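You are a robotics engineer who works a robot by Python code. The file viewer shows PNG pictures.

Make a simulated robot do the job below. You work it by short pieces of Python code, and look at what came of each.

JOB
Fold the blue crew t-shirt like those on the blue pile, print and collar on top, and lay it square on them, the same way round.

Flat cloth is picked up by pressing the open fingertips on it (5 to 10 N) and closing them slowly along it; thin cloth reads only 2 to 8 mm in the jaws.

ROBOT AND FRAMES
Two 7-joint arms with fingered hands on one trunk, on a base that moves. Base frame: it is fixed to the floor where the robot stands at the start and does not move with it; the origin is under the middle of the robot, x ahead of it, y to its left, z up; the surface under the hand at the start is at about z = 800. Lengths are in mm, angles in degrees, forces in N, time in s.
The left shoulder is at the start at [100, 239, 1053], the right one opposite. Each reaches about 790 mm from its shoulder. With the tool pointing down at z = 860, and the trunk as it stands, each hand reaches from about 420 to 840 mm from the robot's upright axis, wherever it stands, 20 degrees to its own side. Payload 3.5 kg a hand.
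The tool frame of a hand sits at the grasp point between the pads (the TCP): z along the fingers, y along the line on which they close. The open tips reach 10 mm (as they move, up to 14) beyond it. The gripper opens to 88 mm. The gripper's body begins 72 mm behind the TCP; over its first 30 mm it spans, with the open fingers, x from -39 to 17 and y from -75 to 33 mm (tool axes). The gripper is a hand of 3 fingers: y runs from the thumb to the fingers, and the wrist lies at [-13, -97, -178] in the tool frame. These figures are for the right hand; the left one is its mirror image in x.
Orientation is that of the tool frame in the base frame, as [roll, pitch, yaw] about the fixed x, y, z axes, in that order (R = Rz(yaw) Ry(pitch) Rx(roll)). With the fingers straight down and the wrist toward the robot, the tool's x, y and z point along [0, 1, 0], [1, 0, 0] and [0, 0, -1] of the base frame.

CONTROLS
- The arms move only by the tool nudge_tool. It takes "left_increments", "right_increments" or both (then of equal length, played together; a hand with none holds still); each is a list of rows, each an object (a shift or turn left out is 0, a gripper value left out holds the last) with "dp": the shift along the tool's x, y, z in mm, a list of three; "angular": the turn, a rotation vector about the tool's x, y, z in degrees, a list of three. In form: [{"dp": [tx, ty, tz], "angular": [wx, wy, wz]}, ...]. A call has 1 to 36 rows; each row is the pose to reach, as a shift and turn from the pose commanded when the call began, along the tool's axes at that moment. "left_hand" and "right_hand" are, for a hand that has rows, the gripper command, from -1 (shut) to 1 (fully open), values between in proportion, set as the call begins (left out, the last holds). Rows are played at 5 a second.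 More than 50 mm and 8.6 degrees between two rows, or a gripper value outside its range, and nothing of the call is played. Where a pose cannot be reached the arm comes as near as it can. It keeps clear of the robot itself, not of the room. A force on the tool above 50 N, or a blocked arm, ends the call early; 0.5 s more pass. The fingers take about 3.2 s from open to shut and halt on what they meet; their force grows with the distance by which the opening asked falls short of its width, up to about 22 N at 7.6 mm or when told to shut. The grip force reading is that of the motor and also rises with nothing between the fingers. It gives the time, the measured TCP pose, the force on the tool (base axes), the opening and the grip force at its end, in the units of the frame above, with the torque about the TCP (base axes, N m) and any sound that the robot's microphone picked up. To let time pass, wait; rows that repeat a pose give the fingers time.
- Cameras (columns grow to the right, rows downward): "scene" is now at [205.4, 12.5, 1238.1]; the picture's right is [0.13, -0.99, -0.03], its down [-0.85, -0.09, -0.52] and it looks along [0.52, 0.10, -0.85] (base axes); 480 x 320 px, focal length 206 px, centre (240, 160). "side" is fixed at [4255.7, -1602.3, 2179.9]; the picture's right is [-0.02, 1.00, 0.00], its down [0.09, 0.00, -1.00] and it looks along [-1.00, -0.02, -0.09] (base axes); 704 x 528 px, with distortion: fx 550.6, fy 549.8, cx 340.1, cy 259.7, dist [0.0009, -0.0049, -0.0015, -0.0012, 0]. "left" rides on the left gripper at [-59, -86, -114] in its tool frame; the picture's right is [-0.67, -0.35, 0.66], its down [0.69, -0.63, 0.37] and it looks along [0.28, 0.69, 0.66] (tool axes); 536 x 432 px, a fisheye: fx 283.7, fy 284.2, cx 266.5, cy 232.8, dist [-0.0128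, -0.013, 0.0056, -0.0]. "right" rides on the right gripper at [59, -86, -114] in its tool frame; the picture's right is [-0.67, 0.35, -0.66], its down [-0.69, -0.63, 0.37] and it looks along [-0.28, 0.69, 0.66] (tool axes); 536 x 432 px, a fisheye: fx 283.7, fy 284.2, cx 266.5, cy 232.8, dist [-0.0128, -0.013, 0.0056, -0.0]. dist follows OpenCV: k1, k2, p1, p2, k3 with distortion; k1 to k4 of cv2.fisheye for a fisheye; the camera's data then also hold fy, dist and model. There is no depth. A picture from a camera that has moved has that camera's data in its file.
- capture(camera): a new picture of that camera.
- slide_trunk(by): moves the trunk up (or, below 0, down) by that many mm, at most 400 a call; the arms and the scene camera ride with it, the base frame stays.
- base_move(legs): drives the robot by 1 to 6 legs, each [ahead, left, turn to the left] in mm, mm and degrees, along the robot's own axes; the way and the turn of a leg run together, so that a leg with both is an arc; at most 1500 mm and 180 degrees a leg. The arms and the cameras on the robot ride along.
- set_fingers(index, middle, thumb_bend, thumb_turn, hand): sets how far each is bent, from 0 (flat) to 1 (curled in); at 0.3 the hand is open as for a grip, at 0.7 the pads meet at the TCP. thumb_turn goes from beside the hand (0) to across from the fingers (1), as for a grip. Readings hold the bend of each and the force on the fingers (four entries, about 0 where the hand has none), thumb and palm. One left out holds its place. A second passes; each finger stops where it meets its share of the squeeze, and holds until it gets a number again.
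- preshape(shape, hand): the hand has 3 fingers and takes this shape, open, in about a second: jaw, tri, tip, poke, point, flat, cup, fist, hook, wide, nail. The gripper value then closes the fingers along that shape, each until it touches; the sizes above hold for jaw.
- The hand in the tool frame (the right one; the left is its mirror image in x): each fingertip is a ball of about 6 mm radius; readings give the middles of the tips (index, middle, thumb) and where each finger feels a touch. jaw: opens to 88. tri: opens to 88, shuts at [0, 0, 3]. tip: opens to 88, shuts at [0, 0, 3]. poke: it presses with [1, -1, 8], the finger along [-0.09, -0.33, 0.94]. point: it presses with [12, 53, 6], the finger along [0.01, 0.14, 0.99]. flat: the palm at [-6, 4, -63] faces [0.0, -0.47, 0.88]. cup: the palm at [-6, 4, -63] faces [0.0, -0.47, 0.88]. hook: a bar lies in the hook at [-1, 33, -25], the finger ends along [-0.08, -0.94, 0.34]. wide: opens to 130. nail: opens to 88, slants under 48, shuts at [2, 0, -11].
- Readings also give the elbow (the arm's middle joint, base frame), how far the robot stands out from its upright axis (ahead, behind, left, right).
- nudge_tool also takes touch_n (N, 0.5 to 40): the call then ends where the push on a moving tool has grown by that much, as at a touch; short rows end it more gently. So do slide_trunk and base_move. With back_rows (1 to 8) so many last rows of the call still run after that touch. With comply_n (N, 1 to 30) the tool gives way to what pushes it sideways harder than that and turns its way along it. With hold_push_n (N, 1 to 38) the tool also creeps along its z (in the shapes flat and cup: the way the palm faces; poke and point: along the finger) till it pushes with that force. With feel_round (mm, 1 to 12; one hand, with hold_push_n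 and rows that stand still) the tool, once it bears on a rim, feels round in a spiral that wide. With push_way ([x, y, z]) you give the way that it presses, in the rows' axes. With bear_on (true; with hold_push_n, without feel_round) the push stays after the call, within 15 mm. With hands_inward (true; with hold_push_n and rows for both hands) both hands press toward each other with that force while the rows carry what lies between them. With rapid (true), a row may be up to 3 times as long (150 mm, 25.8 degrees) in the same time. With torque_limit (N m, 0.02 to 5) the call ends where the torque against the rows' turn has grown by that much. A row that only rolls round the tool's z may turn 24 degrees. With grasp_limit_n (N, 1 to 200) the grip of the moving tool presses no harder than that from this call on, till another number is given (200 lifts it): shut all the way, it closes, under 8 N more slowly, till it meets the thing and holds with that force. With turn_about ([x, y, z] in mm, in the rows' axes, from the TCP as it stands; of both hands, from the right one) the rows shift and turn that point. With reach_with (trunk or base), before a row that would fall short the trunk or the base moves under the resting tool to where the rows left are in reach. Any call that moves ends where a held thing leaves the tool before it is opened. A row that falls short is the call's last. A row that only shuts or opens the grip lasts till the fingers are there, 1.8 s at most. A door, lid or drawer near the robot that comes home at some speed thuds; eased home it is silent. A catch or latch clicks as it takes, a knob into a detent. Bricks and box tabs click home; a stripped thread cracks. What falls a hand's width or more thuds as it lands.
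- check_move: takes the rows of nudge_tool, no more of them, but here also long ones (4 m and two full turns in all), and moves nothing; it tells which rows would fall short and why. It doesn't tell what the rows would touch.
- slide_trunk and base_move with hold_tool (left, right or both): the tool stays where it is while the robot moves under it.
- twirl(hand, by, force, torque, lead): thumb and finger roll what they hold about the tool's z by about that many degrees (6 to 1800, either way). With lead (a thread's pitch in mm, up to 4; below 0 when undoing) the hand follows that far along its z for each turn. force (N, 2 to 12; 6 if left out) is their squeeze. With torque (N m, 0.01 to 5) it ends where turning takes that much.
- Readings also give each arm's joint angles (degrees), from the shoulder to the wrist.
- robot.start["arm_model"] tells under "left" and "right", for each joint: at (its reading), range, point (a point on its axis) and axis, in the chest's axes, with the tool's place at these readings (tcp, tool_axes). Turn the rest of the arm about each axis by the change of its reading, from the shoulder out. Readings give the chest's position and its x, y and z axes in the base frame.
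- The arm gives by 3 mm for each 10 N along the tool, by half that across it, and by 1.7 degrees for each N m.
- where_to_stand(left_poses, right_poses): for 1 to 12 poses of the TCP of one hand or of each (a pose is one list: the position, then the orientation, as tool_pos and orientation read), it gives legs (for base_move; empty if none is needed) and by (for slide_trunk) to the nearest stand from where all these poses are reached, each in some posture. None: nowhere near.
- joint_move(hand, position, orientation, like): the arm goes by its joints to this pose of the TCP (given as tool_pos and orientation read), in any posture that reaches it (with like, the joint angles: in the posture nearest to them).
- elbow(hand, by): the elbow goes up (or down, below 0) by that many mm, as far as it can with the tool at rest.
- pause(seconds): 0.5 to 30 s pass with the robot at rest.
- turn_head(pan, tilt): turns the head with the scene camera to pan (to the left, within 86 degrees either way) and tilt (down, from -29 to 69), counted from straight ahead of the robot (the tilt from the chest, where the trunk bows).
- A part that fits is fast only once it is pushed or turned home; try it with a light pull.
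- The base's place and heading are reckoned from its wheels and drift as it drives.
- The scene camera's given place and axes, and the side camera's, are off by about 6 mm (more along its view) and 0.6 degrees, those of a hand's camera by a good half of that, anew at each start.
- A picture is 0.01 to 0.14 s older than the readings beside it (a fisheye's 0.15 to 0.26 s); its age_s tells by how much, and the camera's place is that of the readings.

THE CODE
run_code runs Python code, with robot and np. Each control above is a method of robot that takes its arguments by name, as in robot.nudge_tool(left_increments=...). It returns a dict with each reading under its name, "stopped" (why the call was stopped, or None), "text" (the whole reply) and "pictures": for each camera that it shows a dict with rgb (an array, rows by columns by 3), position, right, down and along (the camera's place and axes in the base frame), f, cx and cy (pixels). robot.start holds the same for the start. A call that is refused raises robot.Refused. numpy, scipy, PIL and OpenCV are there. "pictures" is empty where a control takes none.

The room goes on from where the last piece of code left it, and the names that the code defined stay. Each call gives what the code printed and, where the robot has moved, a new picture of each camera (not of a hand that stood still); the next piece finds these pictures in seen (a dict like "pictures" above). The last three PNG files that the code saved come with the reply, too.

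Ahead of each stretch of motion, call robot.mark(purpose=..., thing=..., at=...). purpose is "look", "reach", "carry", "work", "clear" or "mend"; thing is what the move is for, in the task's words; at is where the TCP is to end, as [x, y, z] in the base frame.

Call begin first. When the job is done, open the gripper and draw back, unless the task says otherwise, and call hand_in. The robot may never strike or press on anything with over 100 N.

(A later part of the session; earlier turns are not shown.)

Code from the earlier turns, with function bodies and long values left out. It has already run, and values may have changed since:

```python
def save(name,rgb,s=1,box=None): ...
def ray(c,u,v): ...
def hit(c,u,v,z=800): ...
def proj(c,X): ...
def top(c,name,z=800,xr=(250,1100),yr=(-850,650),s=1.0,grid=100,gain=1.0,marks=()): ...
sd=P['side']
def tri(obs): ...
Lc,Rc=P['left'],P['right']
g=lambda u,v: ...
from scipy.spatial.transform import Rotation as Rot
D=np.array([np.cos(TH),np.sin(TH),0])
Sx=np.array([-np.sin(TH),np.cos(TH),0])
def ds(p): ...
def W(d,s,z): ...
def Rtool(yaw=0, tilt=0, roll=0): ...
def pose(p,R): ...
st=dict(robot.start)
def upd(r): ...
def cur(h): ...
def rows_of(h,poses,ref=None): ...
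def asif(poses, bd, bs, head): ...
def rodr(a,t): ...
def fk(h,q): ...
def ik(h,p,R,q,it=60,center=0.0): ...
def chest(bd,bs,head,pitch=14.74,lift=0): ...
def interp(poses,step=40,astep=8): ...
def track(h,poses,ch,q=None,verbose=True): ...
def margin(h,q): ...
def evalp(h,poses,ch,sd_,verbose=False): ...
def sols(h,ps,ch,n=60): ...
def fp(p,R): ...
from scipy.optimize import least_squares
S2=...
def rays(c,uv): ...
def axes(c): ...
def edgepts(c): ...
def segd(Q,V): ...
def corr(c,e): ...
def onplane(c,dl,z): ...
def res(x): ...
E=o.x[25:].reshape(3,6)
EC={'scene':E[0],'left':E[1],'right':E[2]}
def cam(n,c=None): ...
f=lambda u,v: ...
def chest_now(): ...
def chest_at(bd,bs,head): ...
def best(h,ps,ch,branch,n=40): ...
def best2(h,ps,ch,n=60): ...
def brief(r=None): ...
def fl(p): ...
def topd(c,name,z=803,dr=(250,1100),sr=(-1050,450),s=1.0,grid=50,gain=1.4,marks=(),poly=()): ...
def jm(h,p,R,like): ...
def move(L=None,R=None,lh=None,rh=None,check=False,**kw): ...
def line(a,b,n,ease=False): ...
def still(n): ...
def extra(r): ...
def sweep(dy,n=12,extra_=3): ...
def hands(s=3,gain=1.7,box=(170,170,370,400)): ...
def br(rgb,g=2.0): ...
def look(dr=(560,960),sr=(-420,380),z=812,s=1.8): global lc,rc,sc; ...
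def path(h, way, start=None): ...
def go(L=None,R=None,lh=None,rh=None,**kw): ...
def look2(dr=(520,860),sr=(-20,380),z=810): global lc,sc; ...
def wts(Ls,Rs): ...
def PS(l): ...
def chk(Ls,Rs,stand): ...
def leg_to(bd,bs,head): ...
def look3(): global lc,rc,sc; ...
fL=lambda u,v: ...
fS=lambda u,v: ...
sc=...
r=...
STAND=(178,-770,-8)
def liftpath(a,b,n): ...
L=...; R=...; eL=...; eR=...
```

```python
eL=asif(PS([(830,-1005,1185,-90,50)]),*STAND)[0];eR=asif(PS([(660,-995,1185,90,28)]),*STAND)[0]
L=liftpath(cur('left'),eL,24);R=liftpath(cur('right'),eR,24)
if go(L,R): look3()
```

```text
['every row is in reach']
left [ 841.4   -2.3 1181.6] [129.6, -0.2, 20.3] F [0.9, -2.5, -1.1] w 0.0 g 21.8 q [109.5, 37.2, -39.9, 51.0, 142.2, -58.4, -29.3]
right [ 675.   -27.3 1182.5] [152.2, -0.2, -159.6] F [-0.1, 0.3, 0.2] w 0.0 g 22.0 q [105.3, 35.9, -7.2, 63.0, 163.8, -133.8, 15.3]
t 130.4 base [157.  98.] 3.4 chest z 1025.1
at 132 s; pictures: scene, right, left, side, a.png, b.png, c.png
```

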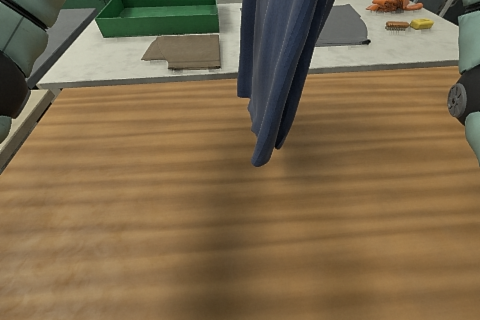

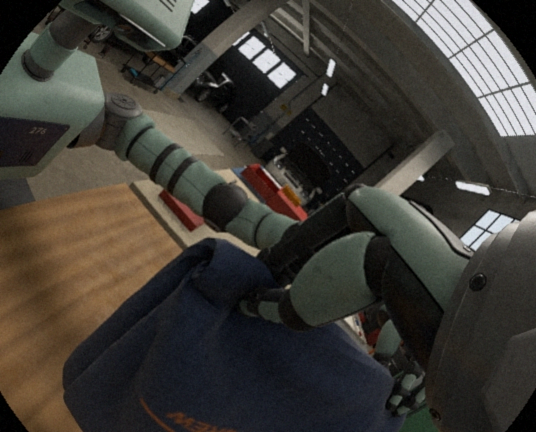

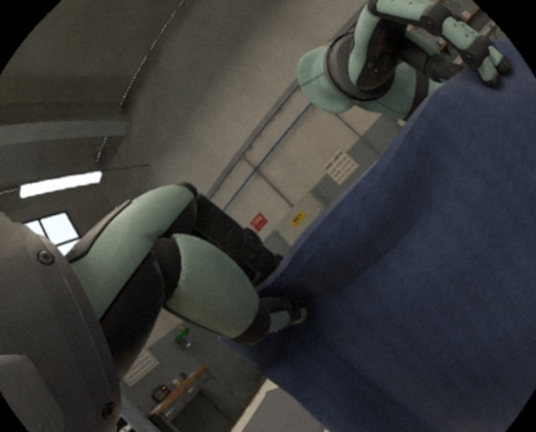

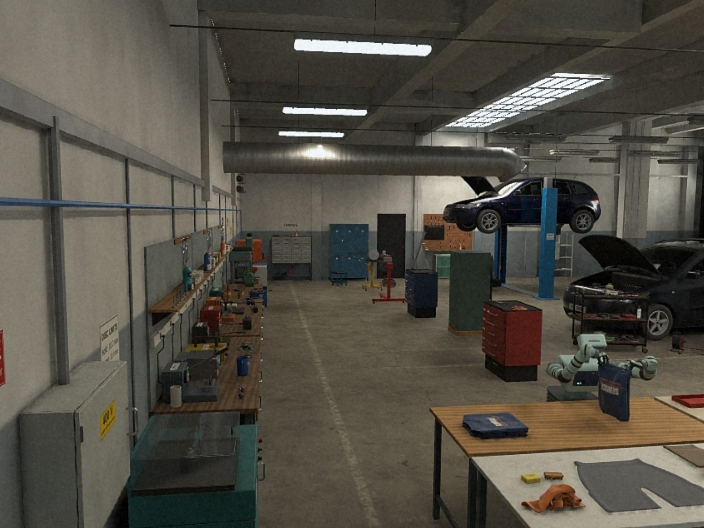

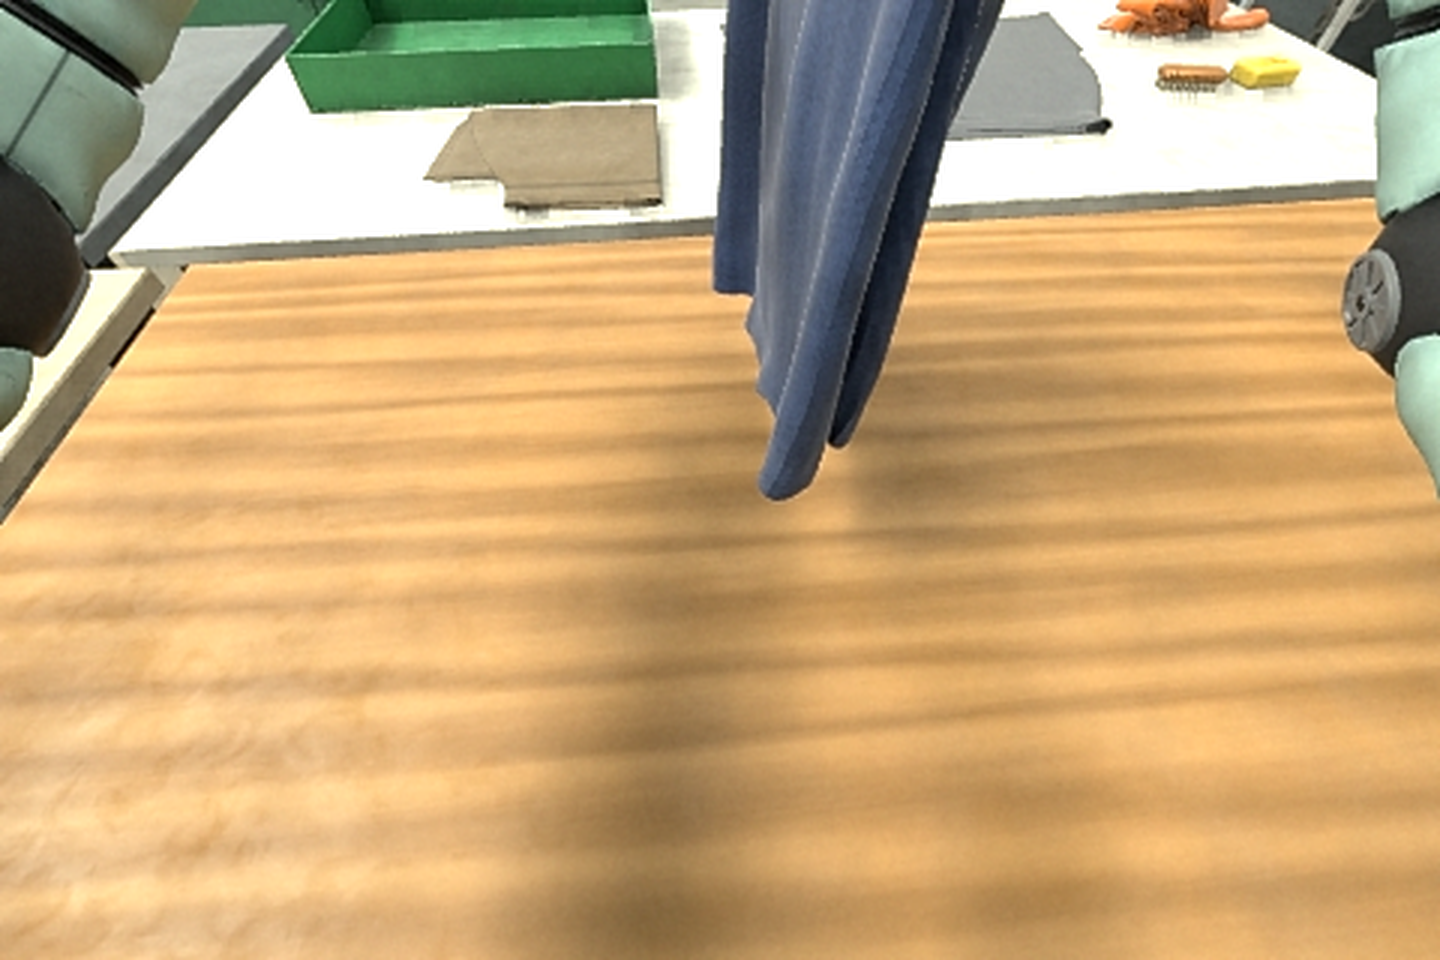

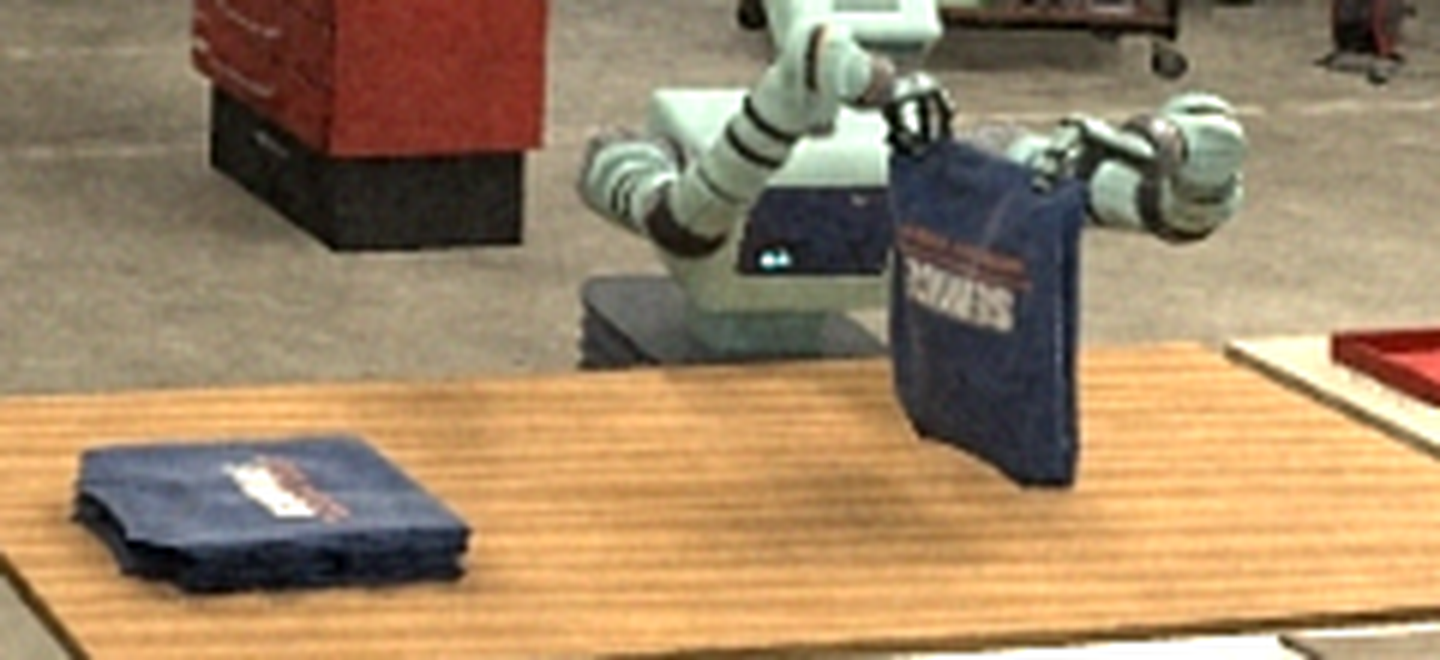

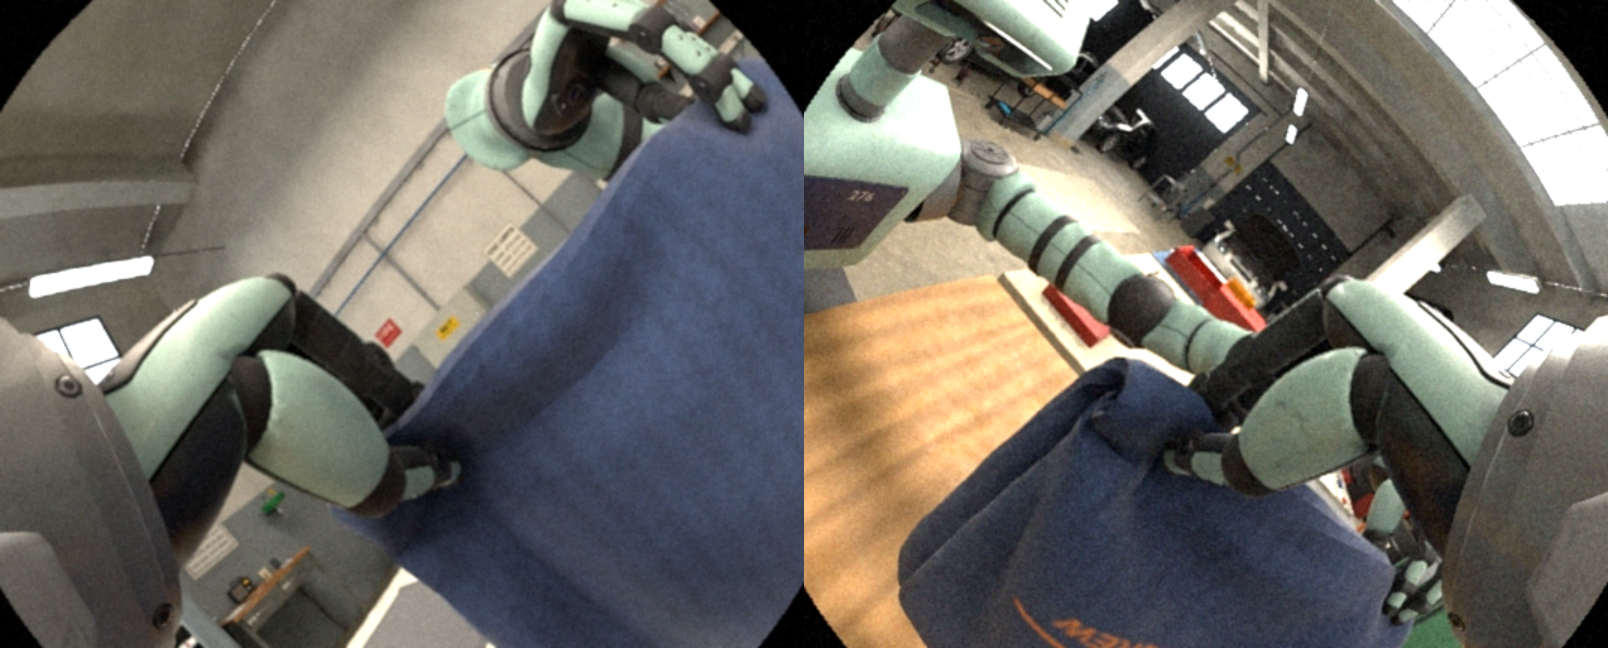

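```python
sdn=robot.capture(camera='side')['pictures']['side']
def at_d(c,u,v,d):
    r_=ray(c,u,v);p=c['position'];return ds(p+r_*(d-p@D)/(r_@D)).round()
print('near hem',[at_d(sc,260,166,d) for d in (620,640)],'near sh',[at_d(sc,279,148.5,d) for d in (630,650)],'far hem',[at_d(sc,239,97,d) for d in (870,890)])
print(st['stands out'])
S2c=corr(S2,E[0])
for z in (0,150,250,350):
    print(z,[ (hit(S2c,u,v,z)[:2]-[-2.5,3.3]).round().tolist() for u,v in [(188,319),(194,307),(213,303),(270,303),(286,307),(293,319)]])
R0c=corr(Rc,E[2])
for z in (0,150,250):
    print(z,[ (hit(R0c,u,v,z)[:2]-[-2.5,3.3]).round().tolist() for u,v in [(20,378),(45,395),(64,410),(68,430)]])
save('a.png',br(S2['rgb'],3),6,(140,270,340,320))
for s0 in (-900,-975,-1050):
    print(s0,wts([(900,s0+250,885,0,0)],[(900,s0,885,0,0)]),wts([(960,s0+250,885,-20,0)],[(850,s0,885,-20,0)]))
```

```text
near hem [array([620.,  11., 872.]), array([640.,   6., 843.])] near sh [array([630., -23., 909.]), array([650., -31., 884.])] far hem [array([870.,  28., 853.]), array([890.,  26., 839.])]
[710.0, 260.0, 360.0, 360.0]
0 [[170.0, 220.0], [212.0, 199.0], [226.0, 115.0], [225.0, -140.0], [210.0, -210.0], [167.0, -235.0]]
150 [[184.0, 190.0], [221.0, 172.0], [233.0, 99.0], [232.0, -122.0], [219.0, -182.0], [182.0, -204.0]]
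250 [[194.0, 170.0], [227.0, 154.0], [238.0, 89.0], [237.0, -109.0], [225.0, -164.0], [192.0, -183.0]]
350 [[203.0, 150.0], [232.0, 136.0], [242.0, 78.0], [241.0, -97.0], [231.0, -145.0], [202.0, -163.0]]
0 [[165.0, 18.0], [180.0, -93.0], [179.0, -182.0], [115.0, -233.0]]
150 [[191.0, 10.0], [205.0, -87.0], [203.0, -164.0], [148.0, -208.0]]
250 [[209.0, 4.0], [221.0, -83.0], [220.0, -152.0], [170.0, -192.0]]
-900 ([216.0, -813.0], 18.4, 0.0) ([164.0, -581.0], -11.6, 0.0)
-975 ([216.0, -813.0], 18.4, 0.0) None
-1050 ([216.0, -813.0], 18.4, 0.0) None
at 132 s; pictures: scene, side, a.png
```

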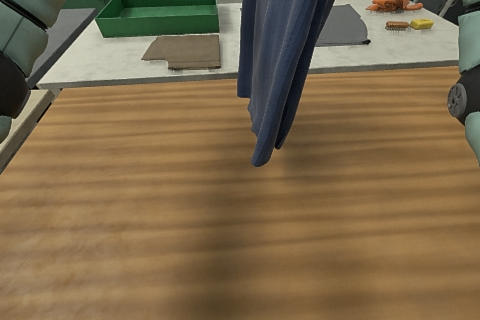

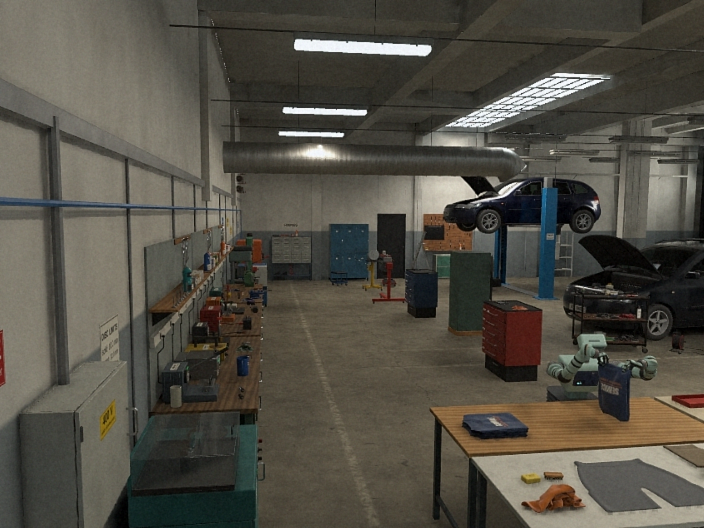

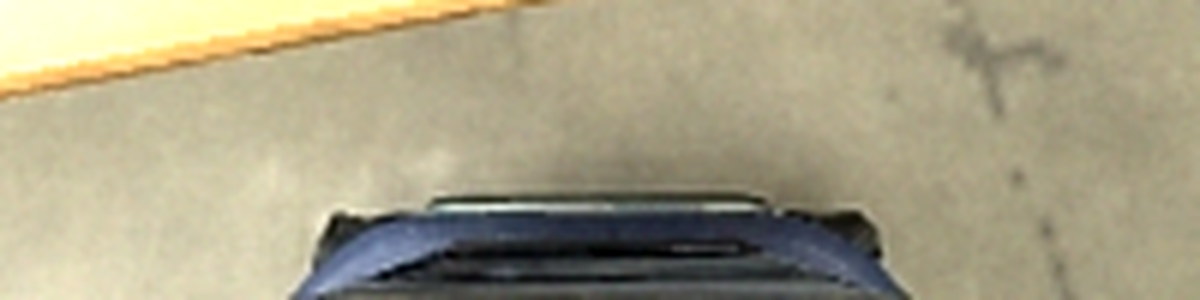

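```python
obs=[((420+778/5-.5,370+334/5-.5),(921,-365)),((420+590/5-.5,370+195/5-.5),(427,-363)),((420+878/5-.5,370+146/5-.5),(295,173)),((420+1252/5-.5,370+355/5-.5),(1055,167)),((420+1094/5-.5,370+321/5-.5),(925,52)),((420+243/5-.5,370+420/5-.5),(1045,-1097))]
o=least_squares(lambda e:np.concatenate([proj(corr(sd,np.r_[0,0,0,e]),W(*p,803))-uv for uv,p in obs]),np.zeros(3));print(o.x,o.fun.round(1))
EC['side']=np.r_[0,0,0,o.x];sdc=cam('side')
g6=lambda u,v:(450+u/6-.5,340+v/6-.5)
X,e=tri([(sdc,*g6(1072,487)),(sc,239,97)]);print('far hem',ds(X).round(),e)
print('near collar pt',at_d(sdc,*g6(920,438),680),'far',at_d(sdc,*g6(1028,486),835))
print('pile top far',[at_d(sdc,*g6(u,v),878) for u,v in [(470,525),(330,533),(190,548)]],'near',[at_d(sdc,*g6(u,v),615) for u,v in [(355,434),(220,441),(85,448)]])
print('pile collar',[ds(hit(sdc,*g6(u,v),850)).round() for u,v in [(78,487),(128,538)]])
save('a.png',br(sdc['rgb'],2),12,(585,345,665,430))
for stand in [(178,-750,-8),(172,-750,-12),(170,-745,-16)]:
  for z in (1185,1200):
    for tl,tr in ((55,35),(65,45)):
        print(z,tl,tr,end=' ');chk([(830,-985,z,-90,tl),(830,-1030,z,-90,tl),(830,-1035,1150,-90,tl)],[(660,-980,z,90,tr),(660,-1025,z,90,tr),(660,-1030,1150,90,tr)],stand)
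```

```text
[ 0.38466277 -0.00873641 -0.07874196] [ 0.4  0.6 -1.2  0.1  0.5 -0.1 -0.2  0.2 -0.4 -0.4  0.9 -0.4]
far hem [860.  29. 861.] [[-0.0, 0.0], [0.0, 0.0]]
near collar pt [680. -26. 850.] far [835.  -4. 854.]
pile top far [array([ 878., -657.,  866.]), array([ 878., -808.,  866.]), array([ 878., -957.,  859.])] near [array([ 615., -658.,  864.]), array([ 615., -814.,  865.]), array([ 615., -968.,  865.])]
pile collar [array([  685., -1002.,   850.]), array([  824., -1001.,   850.])]
1185 55 35 (178, -750, -8) ['right hand would fall short: row 2, 3 (row 2: joint 5 at its end (1 is at the shoulder); short by 22.0 mm and 0.0 degrees; another posture of the arm reaches the last pose; with reach_with the robot looks for a place from which the rows are in reach)']
1185 65 45 (178, -750, -8) ['every row is in reach']
1200 55 35 (178, -750, -8) ['right hand would fall short: row 2, 3 (row 2: joint 5 at its end (1 is at the shoulder); short by 27.0 mm and 0.0 degrees; another posture of the arm reaches the last pose; with reach_with the robot looks for a place from which the rows are in reach)']
1200 65 45 (178, -750, -8) ['every row is in reach']
1185 55 35 (172, -750, -12) ['right hand would fall short: row 2, 3 (row 2: joint 5 at its end (1 is at the shoulder); short by 11.0 mm and 0.0 degrees; another posture of the arm reaches the last pose; with reach_with the robot looks for a place from which the rows are in reach)']
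1185 65 45 (172, -750, -12) ['every row is in reach']
1200 55 35 (172, -750, -12) ['right hand would fall short: row 2, 3 (row 2: joint 5 at its end (1 is at the shoulder); short by 15.0 mm and 0.0 degrees; another posture of the arm reaches the last pose; with reach_with the robot looks for a place from which the rows are in reach)']
1200 65 45 (172, -750, -12) ['every row is in reach']
1185 55 35 (170, -745, -16) ['right hand would fall short: row 3 (row 3: joint 5, 6 at its end (1 is at the shoulder); short by 36.0 mm and 0.0 degrees; another posture of the arm reaches the last pose; with reach_with the robot looks for a place from which the rows are in reach)']
1185 65 45 (170, -745, -16) ['every row is in reach']
1200 55 35 (170, -745, -16) ['right hand would fall short: row 3 (row 3: joint 5, 6 at its end (1 is at the shoulder); short by 42.0 mm and 0.0 degrees; another posture of the arm reaches the last pose; with reach_with the robot looks for a place from which the rows are in reach)']
1200 65 45 (170, -745, -16) ['every row is in reach']
at 132 s; pictures: scene, side, a.png
```

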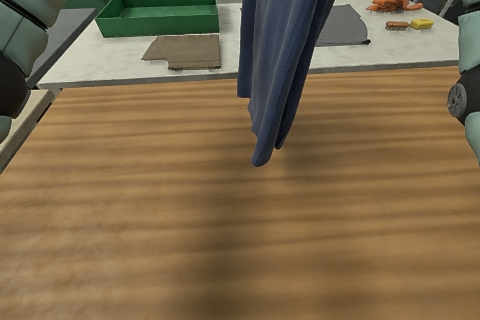

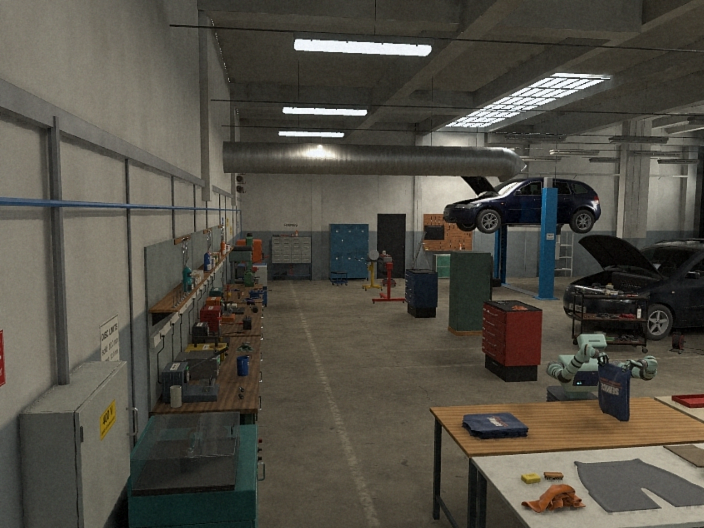

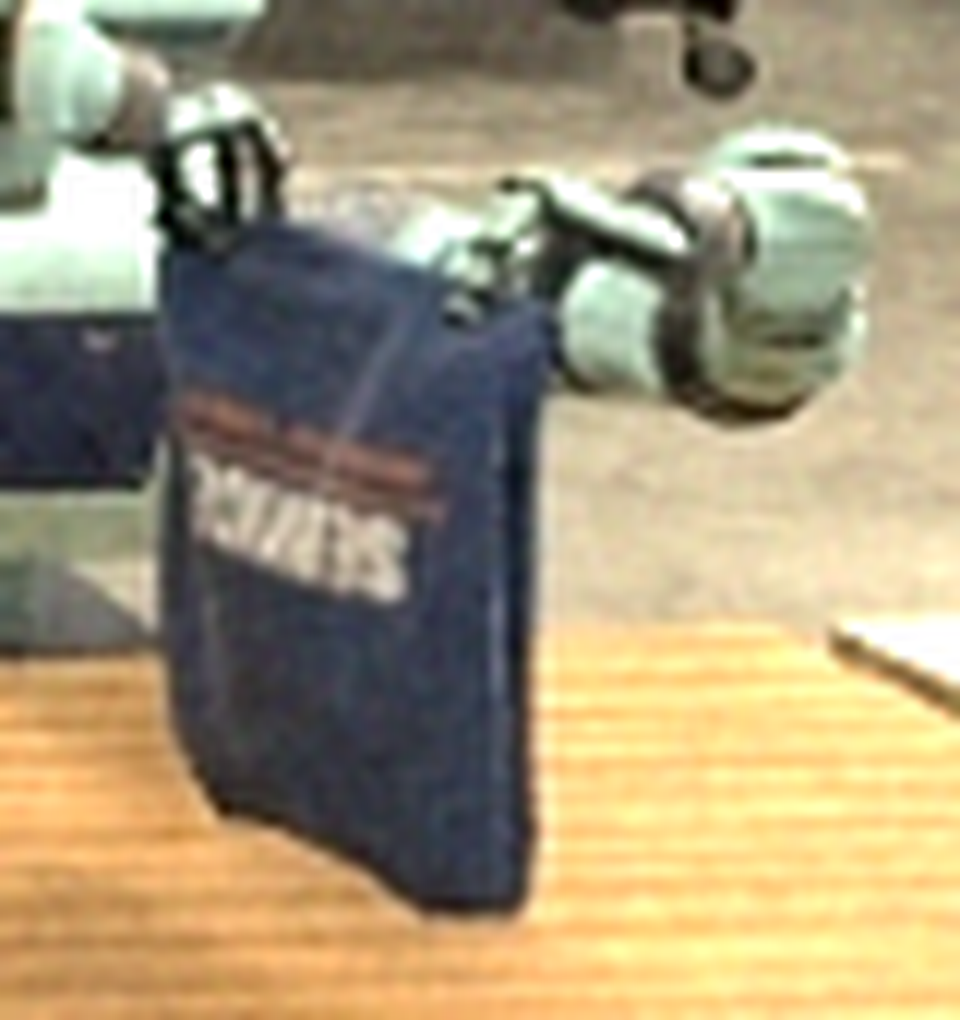

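```python
STAND=(170,-744,-12)
eL=asif(PS([(832,-1025,1210,-90,65)]),*STAND)[0];eR=asif(PS([(662,-1018,1210,90,45)]),*STAND)[0]
L=line(cur('left'),eL,8,True);R=line(cur('right'),eR,8,True)
rr=move(L+asif(PS([(832,-1030,1160,-90,62),(832,-900,1060,-90,48)]),*STAND),R+asif(PS([(662,-1023,1160,90,42),(662,-892,1060,90,25)]),*STAND),check=True)
if 'every row' in rr['text']:
    move(L,R)
    x,y,h=st['robot x, y, heading']
    l1=leg_to(160,-160,-12)
    dv=W(*STAND[:2],0)-W(160,-160,0);a=np.radians(-12)
    l2=[float(dv[0]*np.cos(a)+dv[1]*np.sin(a)),float(-dv[0]*np.sin(a)+dv[1]*np.cos(a)),0.0]
    print(l1,l2)
    r=upd(robot.base_move(legs=[l1,l2]));brief(r)
    sc=cam('scene');lc=cam('left');rc=cam('right');sdc=cam('side')
    save('a.png',br(sc['rgb'],1.6),3)
    save('b.png',br(sdc['rgb'],1.8),9,(420,335,560,450))
    topd(sc,'c.png',dr=(520,980),sr=(-1100,-560),s=2.4,gain=1.7,z=858)
```

```text
['every row is in reach']
left [ 869.8    2.2 1209.9] [115.2, 0.1, 24.3] F [0.4, -3.7, -0.3] w 0.0 g 22.3 q [104.8, 31.8, -26.9, 48.2, 138.8, -50.1, -40.2]
right [ 703.9  -35.5 1210.2] [134.9, -0.3, -155.1] F [0.2, 0.1, -1.6] w 0.0 g 22.2 q [107.7, 29.6, 6.1, 45.9, 164.6, -137.3, 9.9]
t 133.6 base [157.  98.] 3.4 chest z 1026.0
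[63.193103794435096, -250.61405229710843, -15.4] [219.56767129036484, -541.2448962568852, 0.0]
left [ 842.5 -997.3 1210.5] [115.1, 0.1, 9.8] F [0.2, -3.6, -0.9] w 0.0 g 22.2 q [104.8, 31.9, -27.0, 48.3, 138.8, -50.1, -40.2]
right [ 672.4 -992.  1210.5] [135.0, -0.2, -169.7] F [-0.6, -0.4, -1.7] w 0.0 g 21.8 q [107.7, 29.6, 6.1, 46.0, 164.5, -137.2, 9.9]
t 138.6 base [ 175. -726.] -11.2 chest z 1026.1
at 139 s; pictures: scene, right, left, side, a.png, b.png, c.png
```

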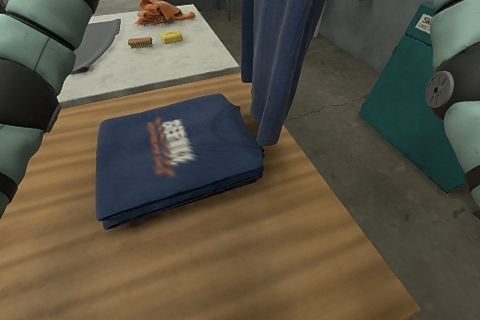

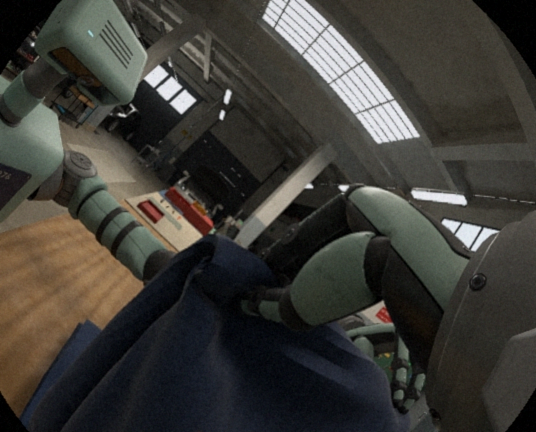

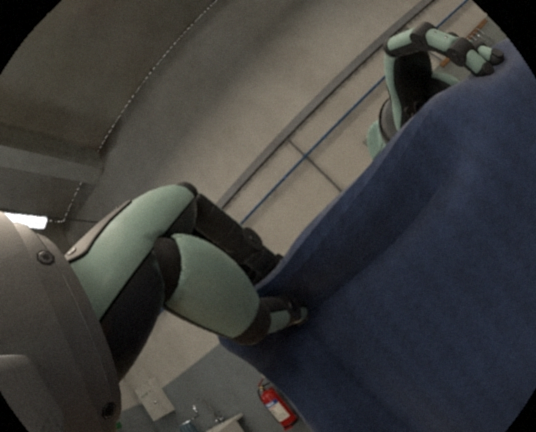

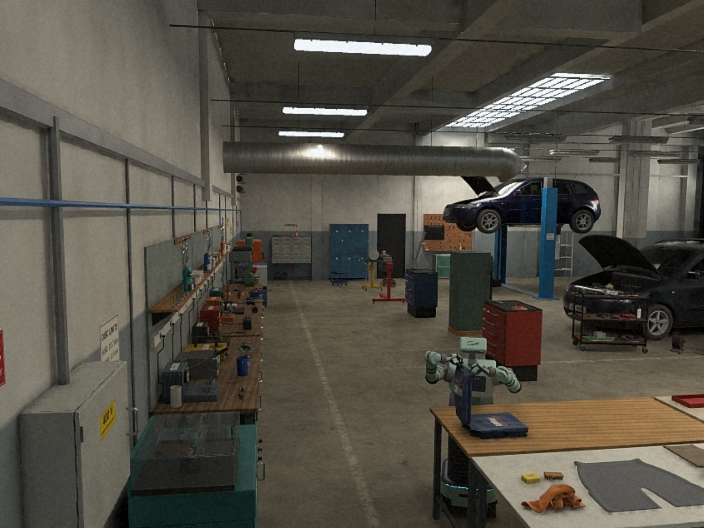

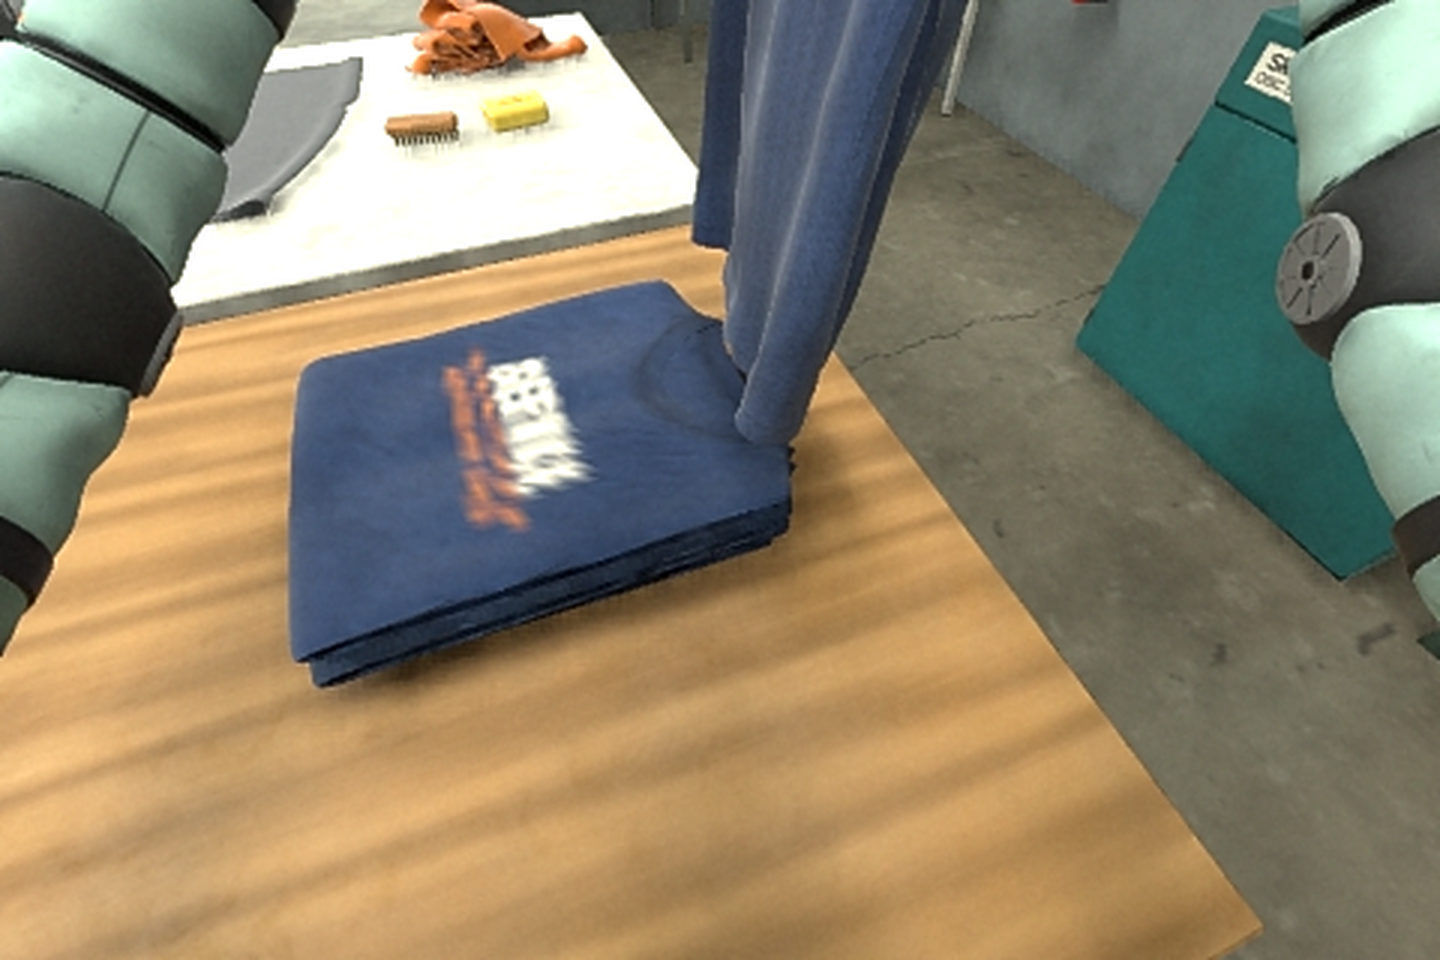

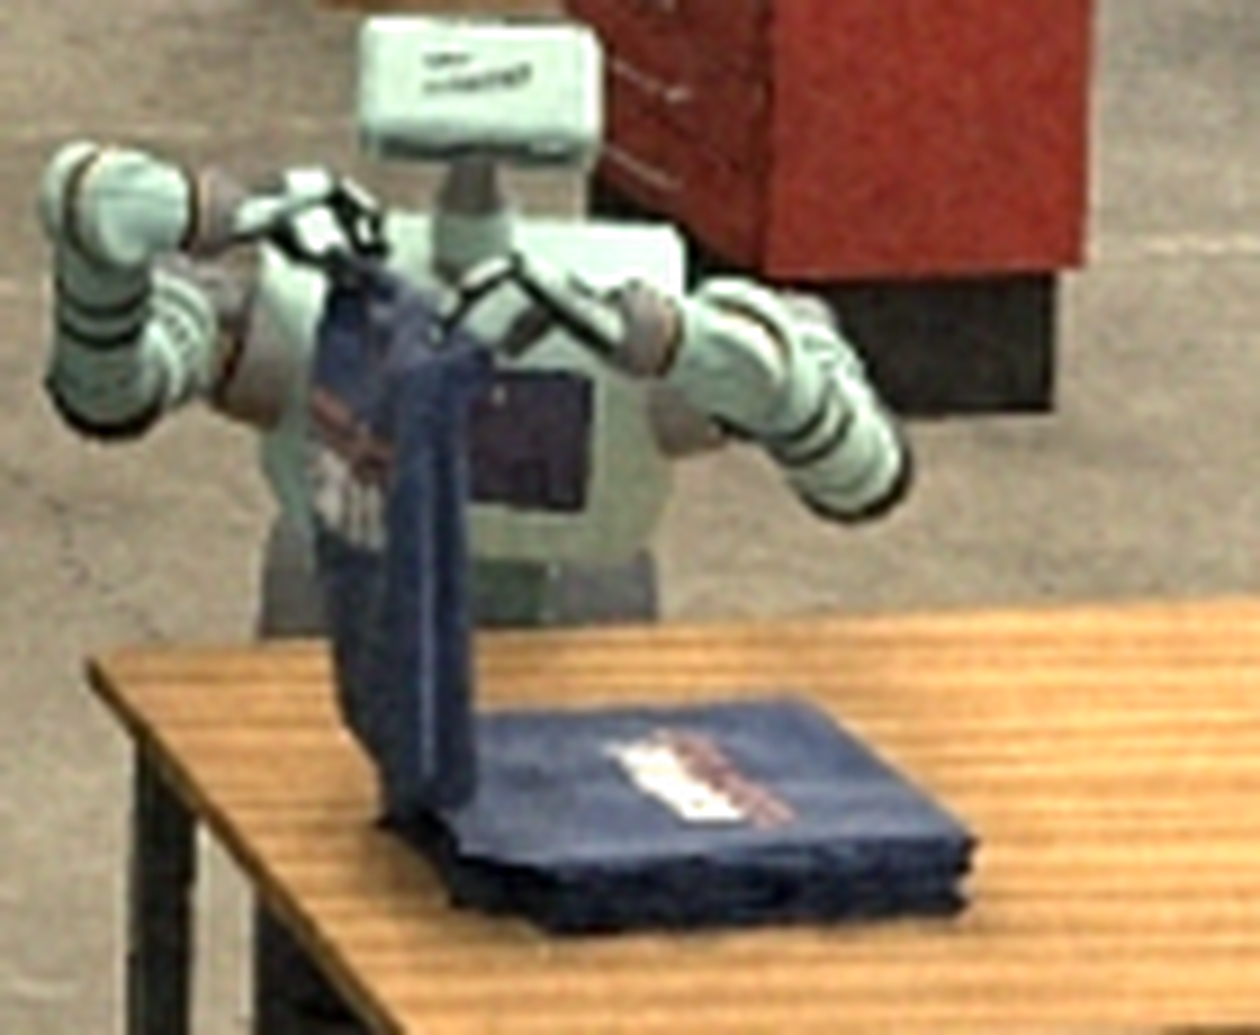

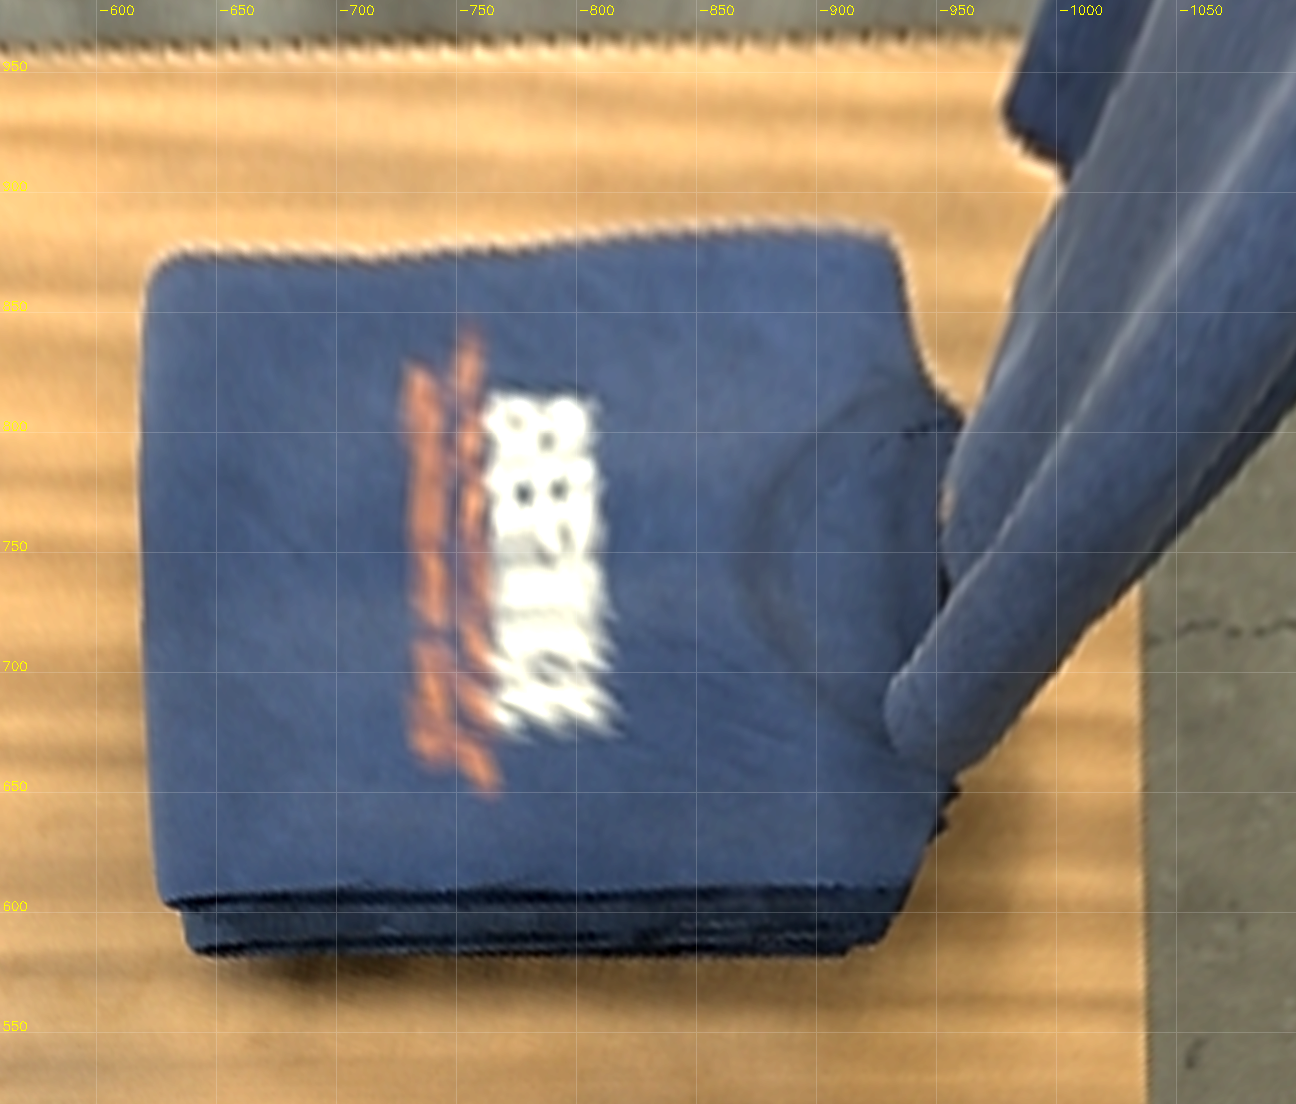

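```python
robot.mark(purpose='carry',thing='folded blue t-shirt onto the blue pile',at=fl(W(825,-650,885).round()))
wl=[(835,-1006,1180,-90,62,2),(832,-1008,1152,-90,58,2),(832,-976,1149,-90,54,3),(831,-900,1112,-90,45,5),(829,-820,1058,-90,36,5),(827,-760,1003,-90,30,4)]
wr=[(665,-1002,1180,90,44,2),(662,-1006,1152,90,40,2),(662,-974,1149,90,34,3),(661,-895,1112,90,20,5),(659,-813,1058,90,7,5),(657,-753,1003,90,-2,4)]
L=path('left',wl);R=path('right',wr)
move(L+PS([(825,-690,925,-90,20),(825,-650,888,-90,15),(825,-580,895,-90,-14)]),R+PS([(655,-683,925,90,-8),(655,-643,888,90,-8),(655,-575,895,90,14)]),check=True)
def look4(z=875):
    global sc,lc,rc,sdc
    sc=cam('scene');lc=cam('left');rc=cam('right');sdc=cam('side')
    save('a.png',br(sc['rgb'],1.7),5,(40,40,330,270))
    save('b.png',br(sdc['rgb'],1.9),12,(440,375,550,450))
    topd(sc,'c.png',dr=(540,940),sr=(-1040,-540),s=2.6,gain=1.8,z=z,poly=[PILE])
    print('elbows',ds(st['left_elbow']).round(),ds(st['right_elbow']).round())
PILE=[(604,-627),(611,-935),(655,-960),(745,-950),(810,-962),(828,-944),(884,-930),(873,-622),(745,-618)]
if go(L,R): look4()
```

```text
['every row is in reach']
['every row is in reach']
left [ 827.2 -762.6 1001.9] [150.2, 0.2, 9.2] F [-0.4, -2.2, 0.6] w 0.0 g 22.3 q [76.4, 68.9, -32.1, 84.3, 145.5, -70.9, -24.8]
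right [ 657.6 -754.8 1001.9] [-178.2, -0.2, -170.7] F [0.4, -1.3, 0.3] w 0.0 g 22.5 q [104.0, 12.3, -34.1, 75.5, 130.3, -117.8, 12.9]
t 145.3 base [ 175. -726.] -11.2 chest z 1026.6
elbows [ 638. -408. 1008.] [  511. -1026.  1024.]
at 146 s; pictures: scene, right, left, side, a.png, b.png, c.png
```

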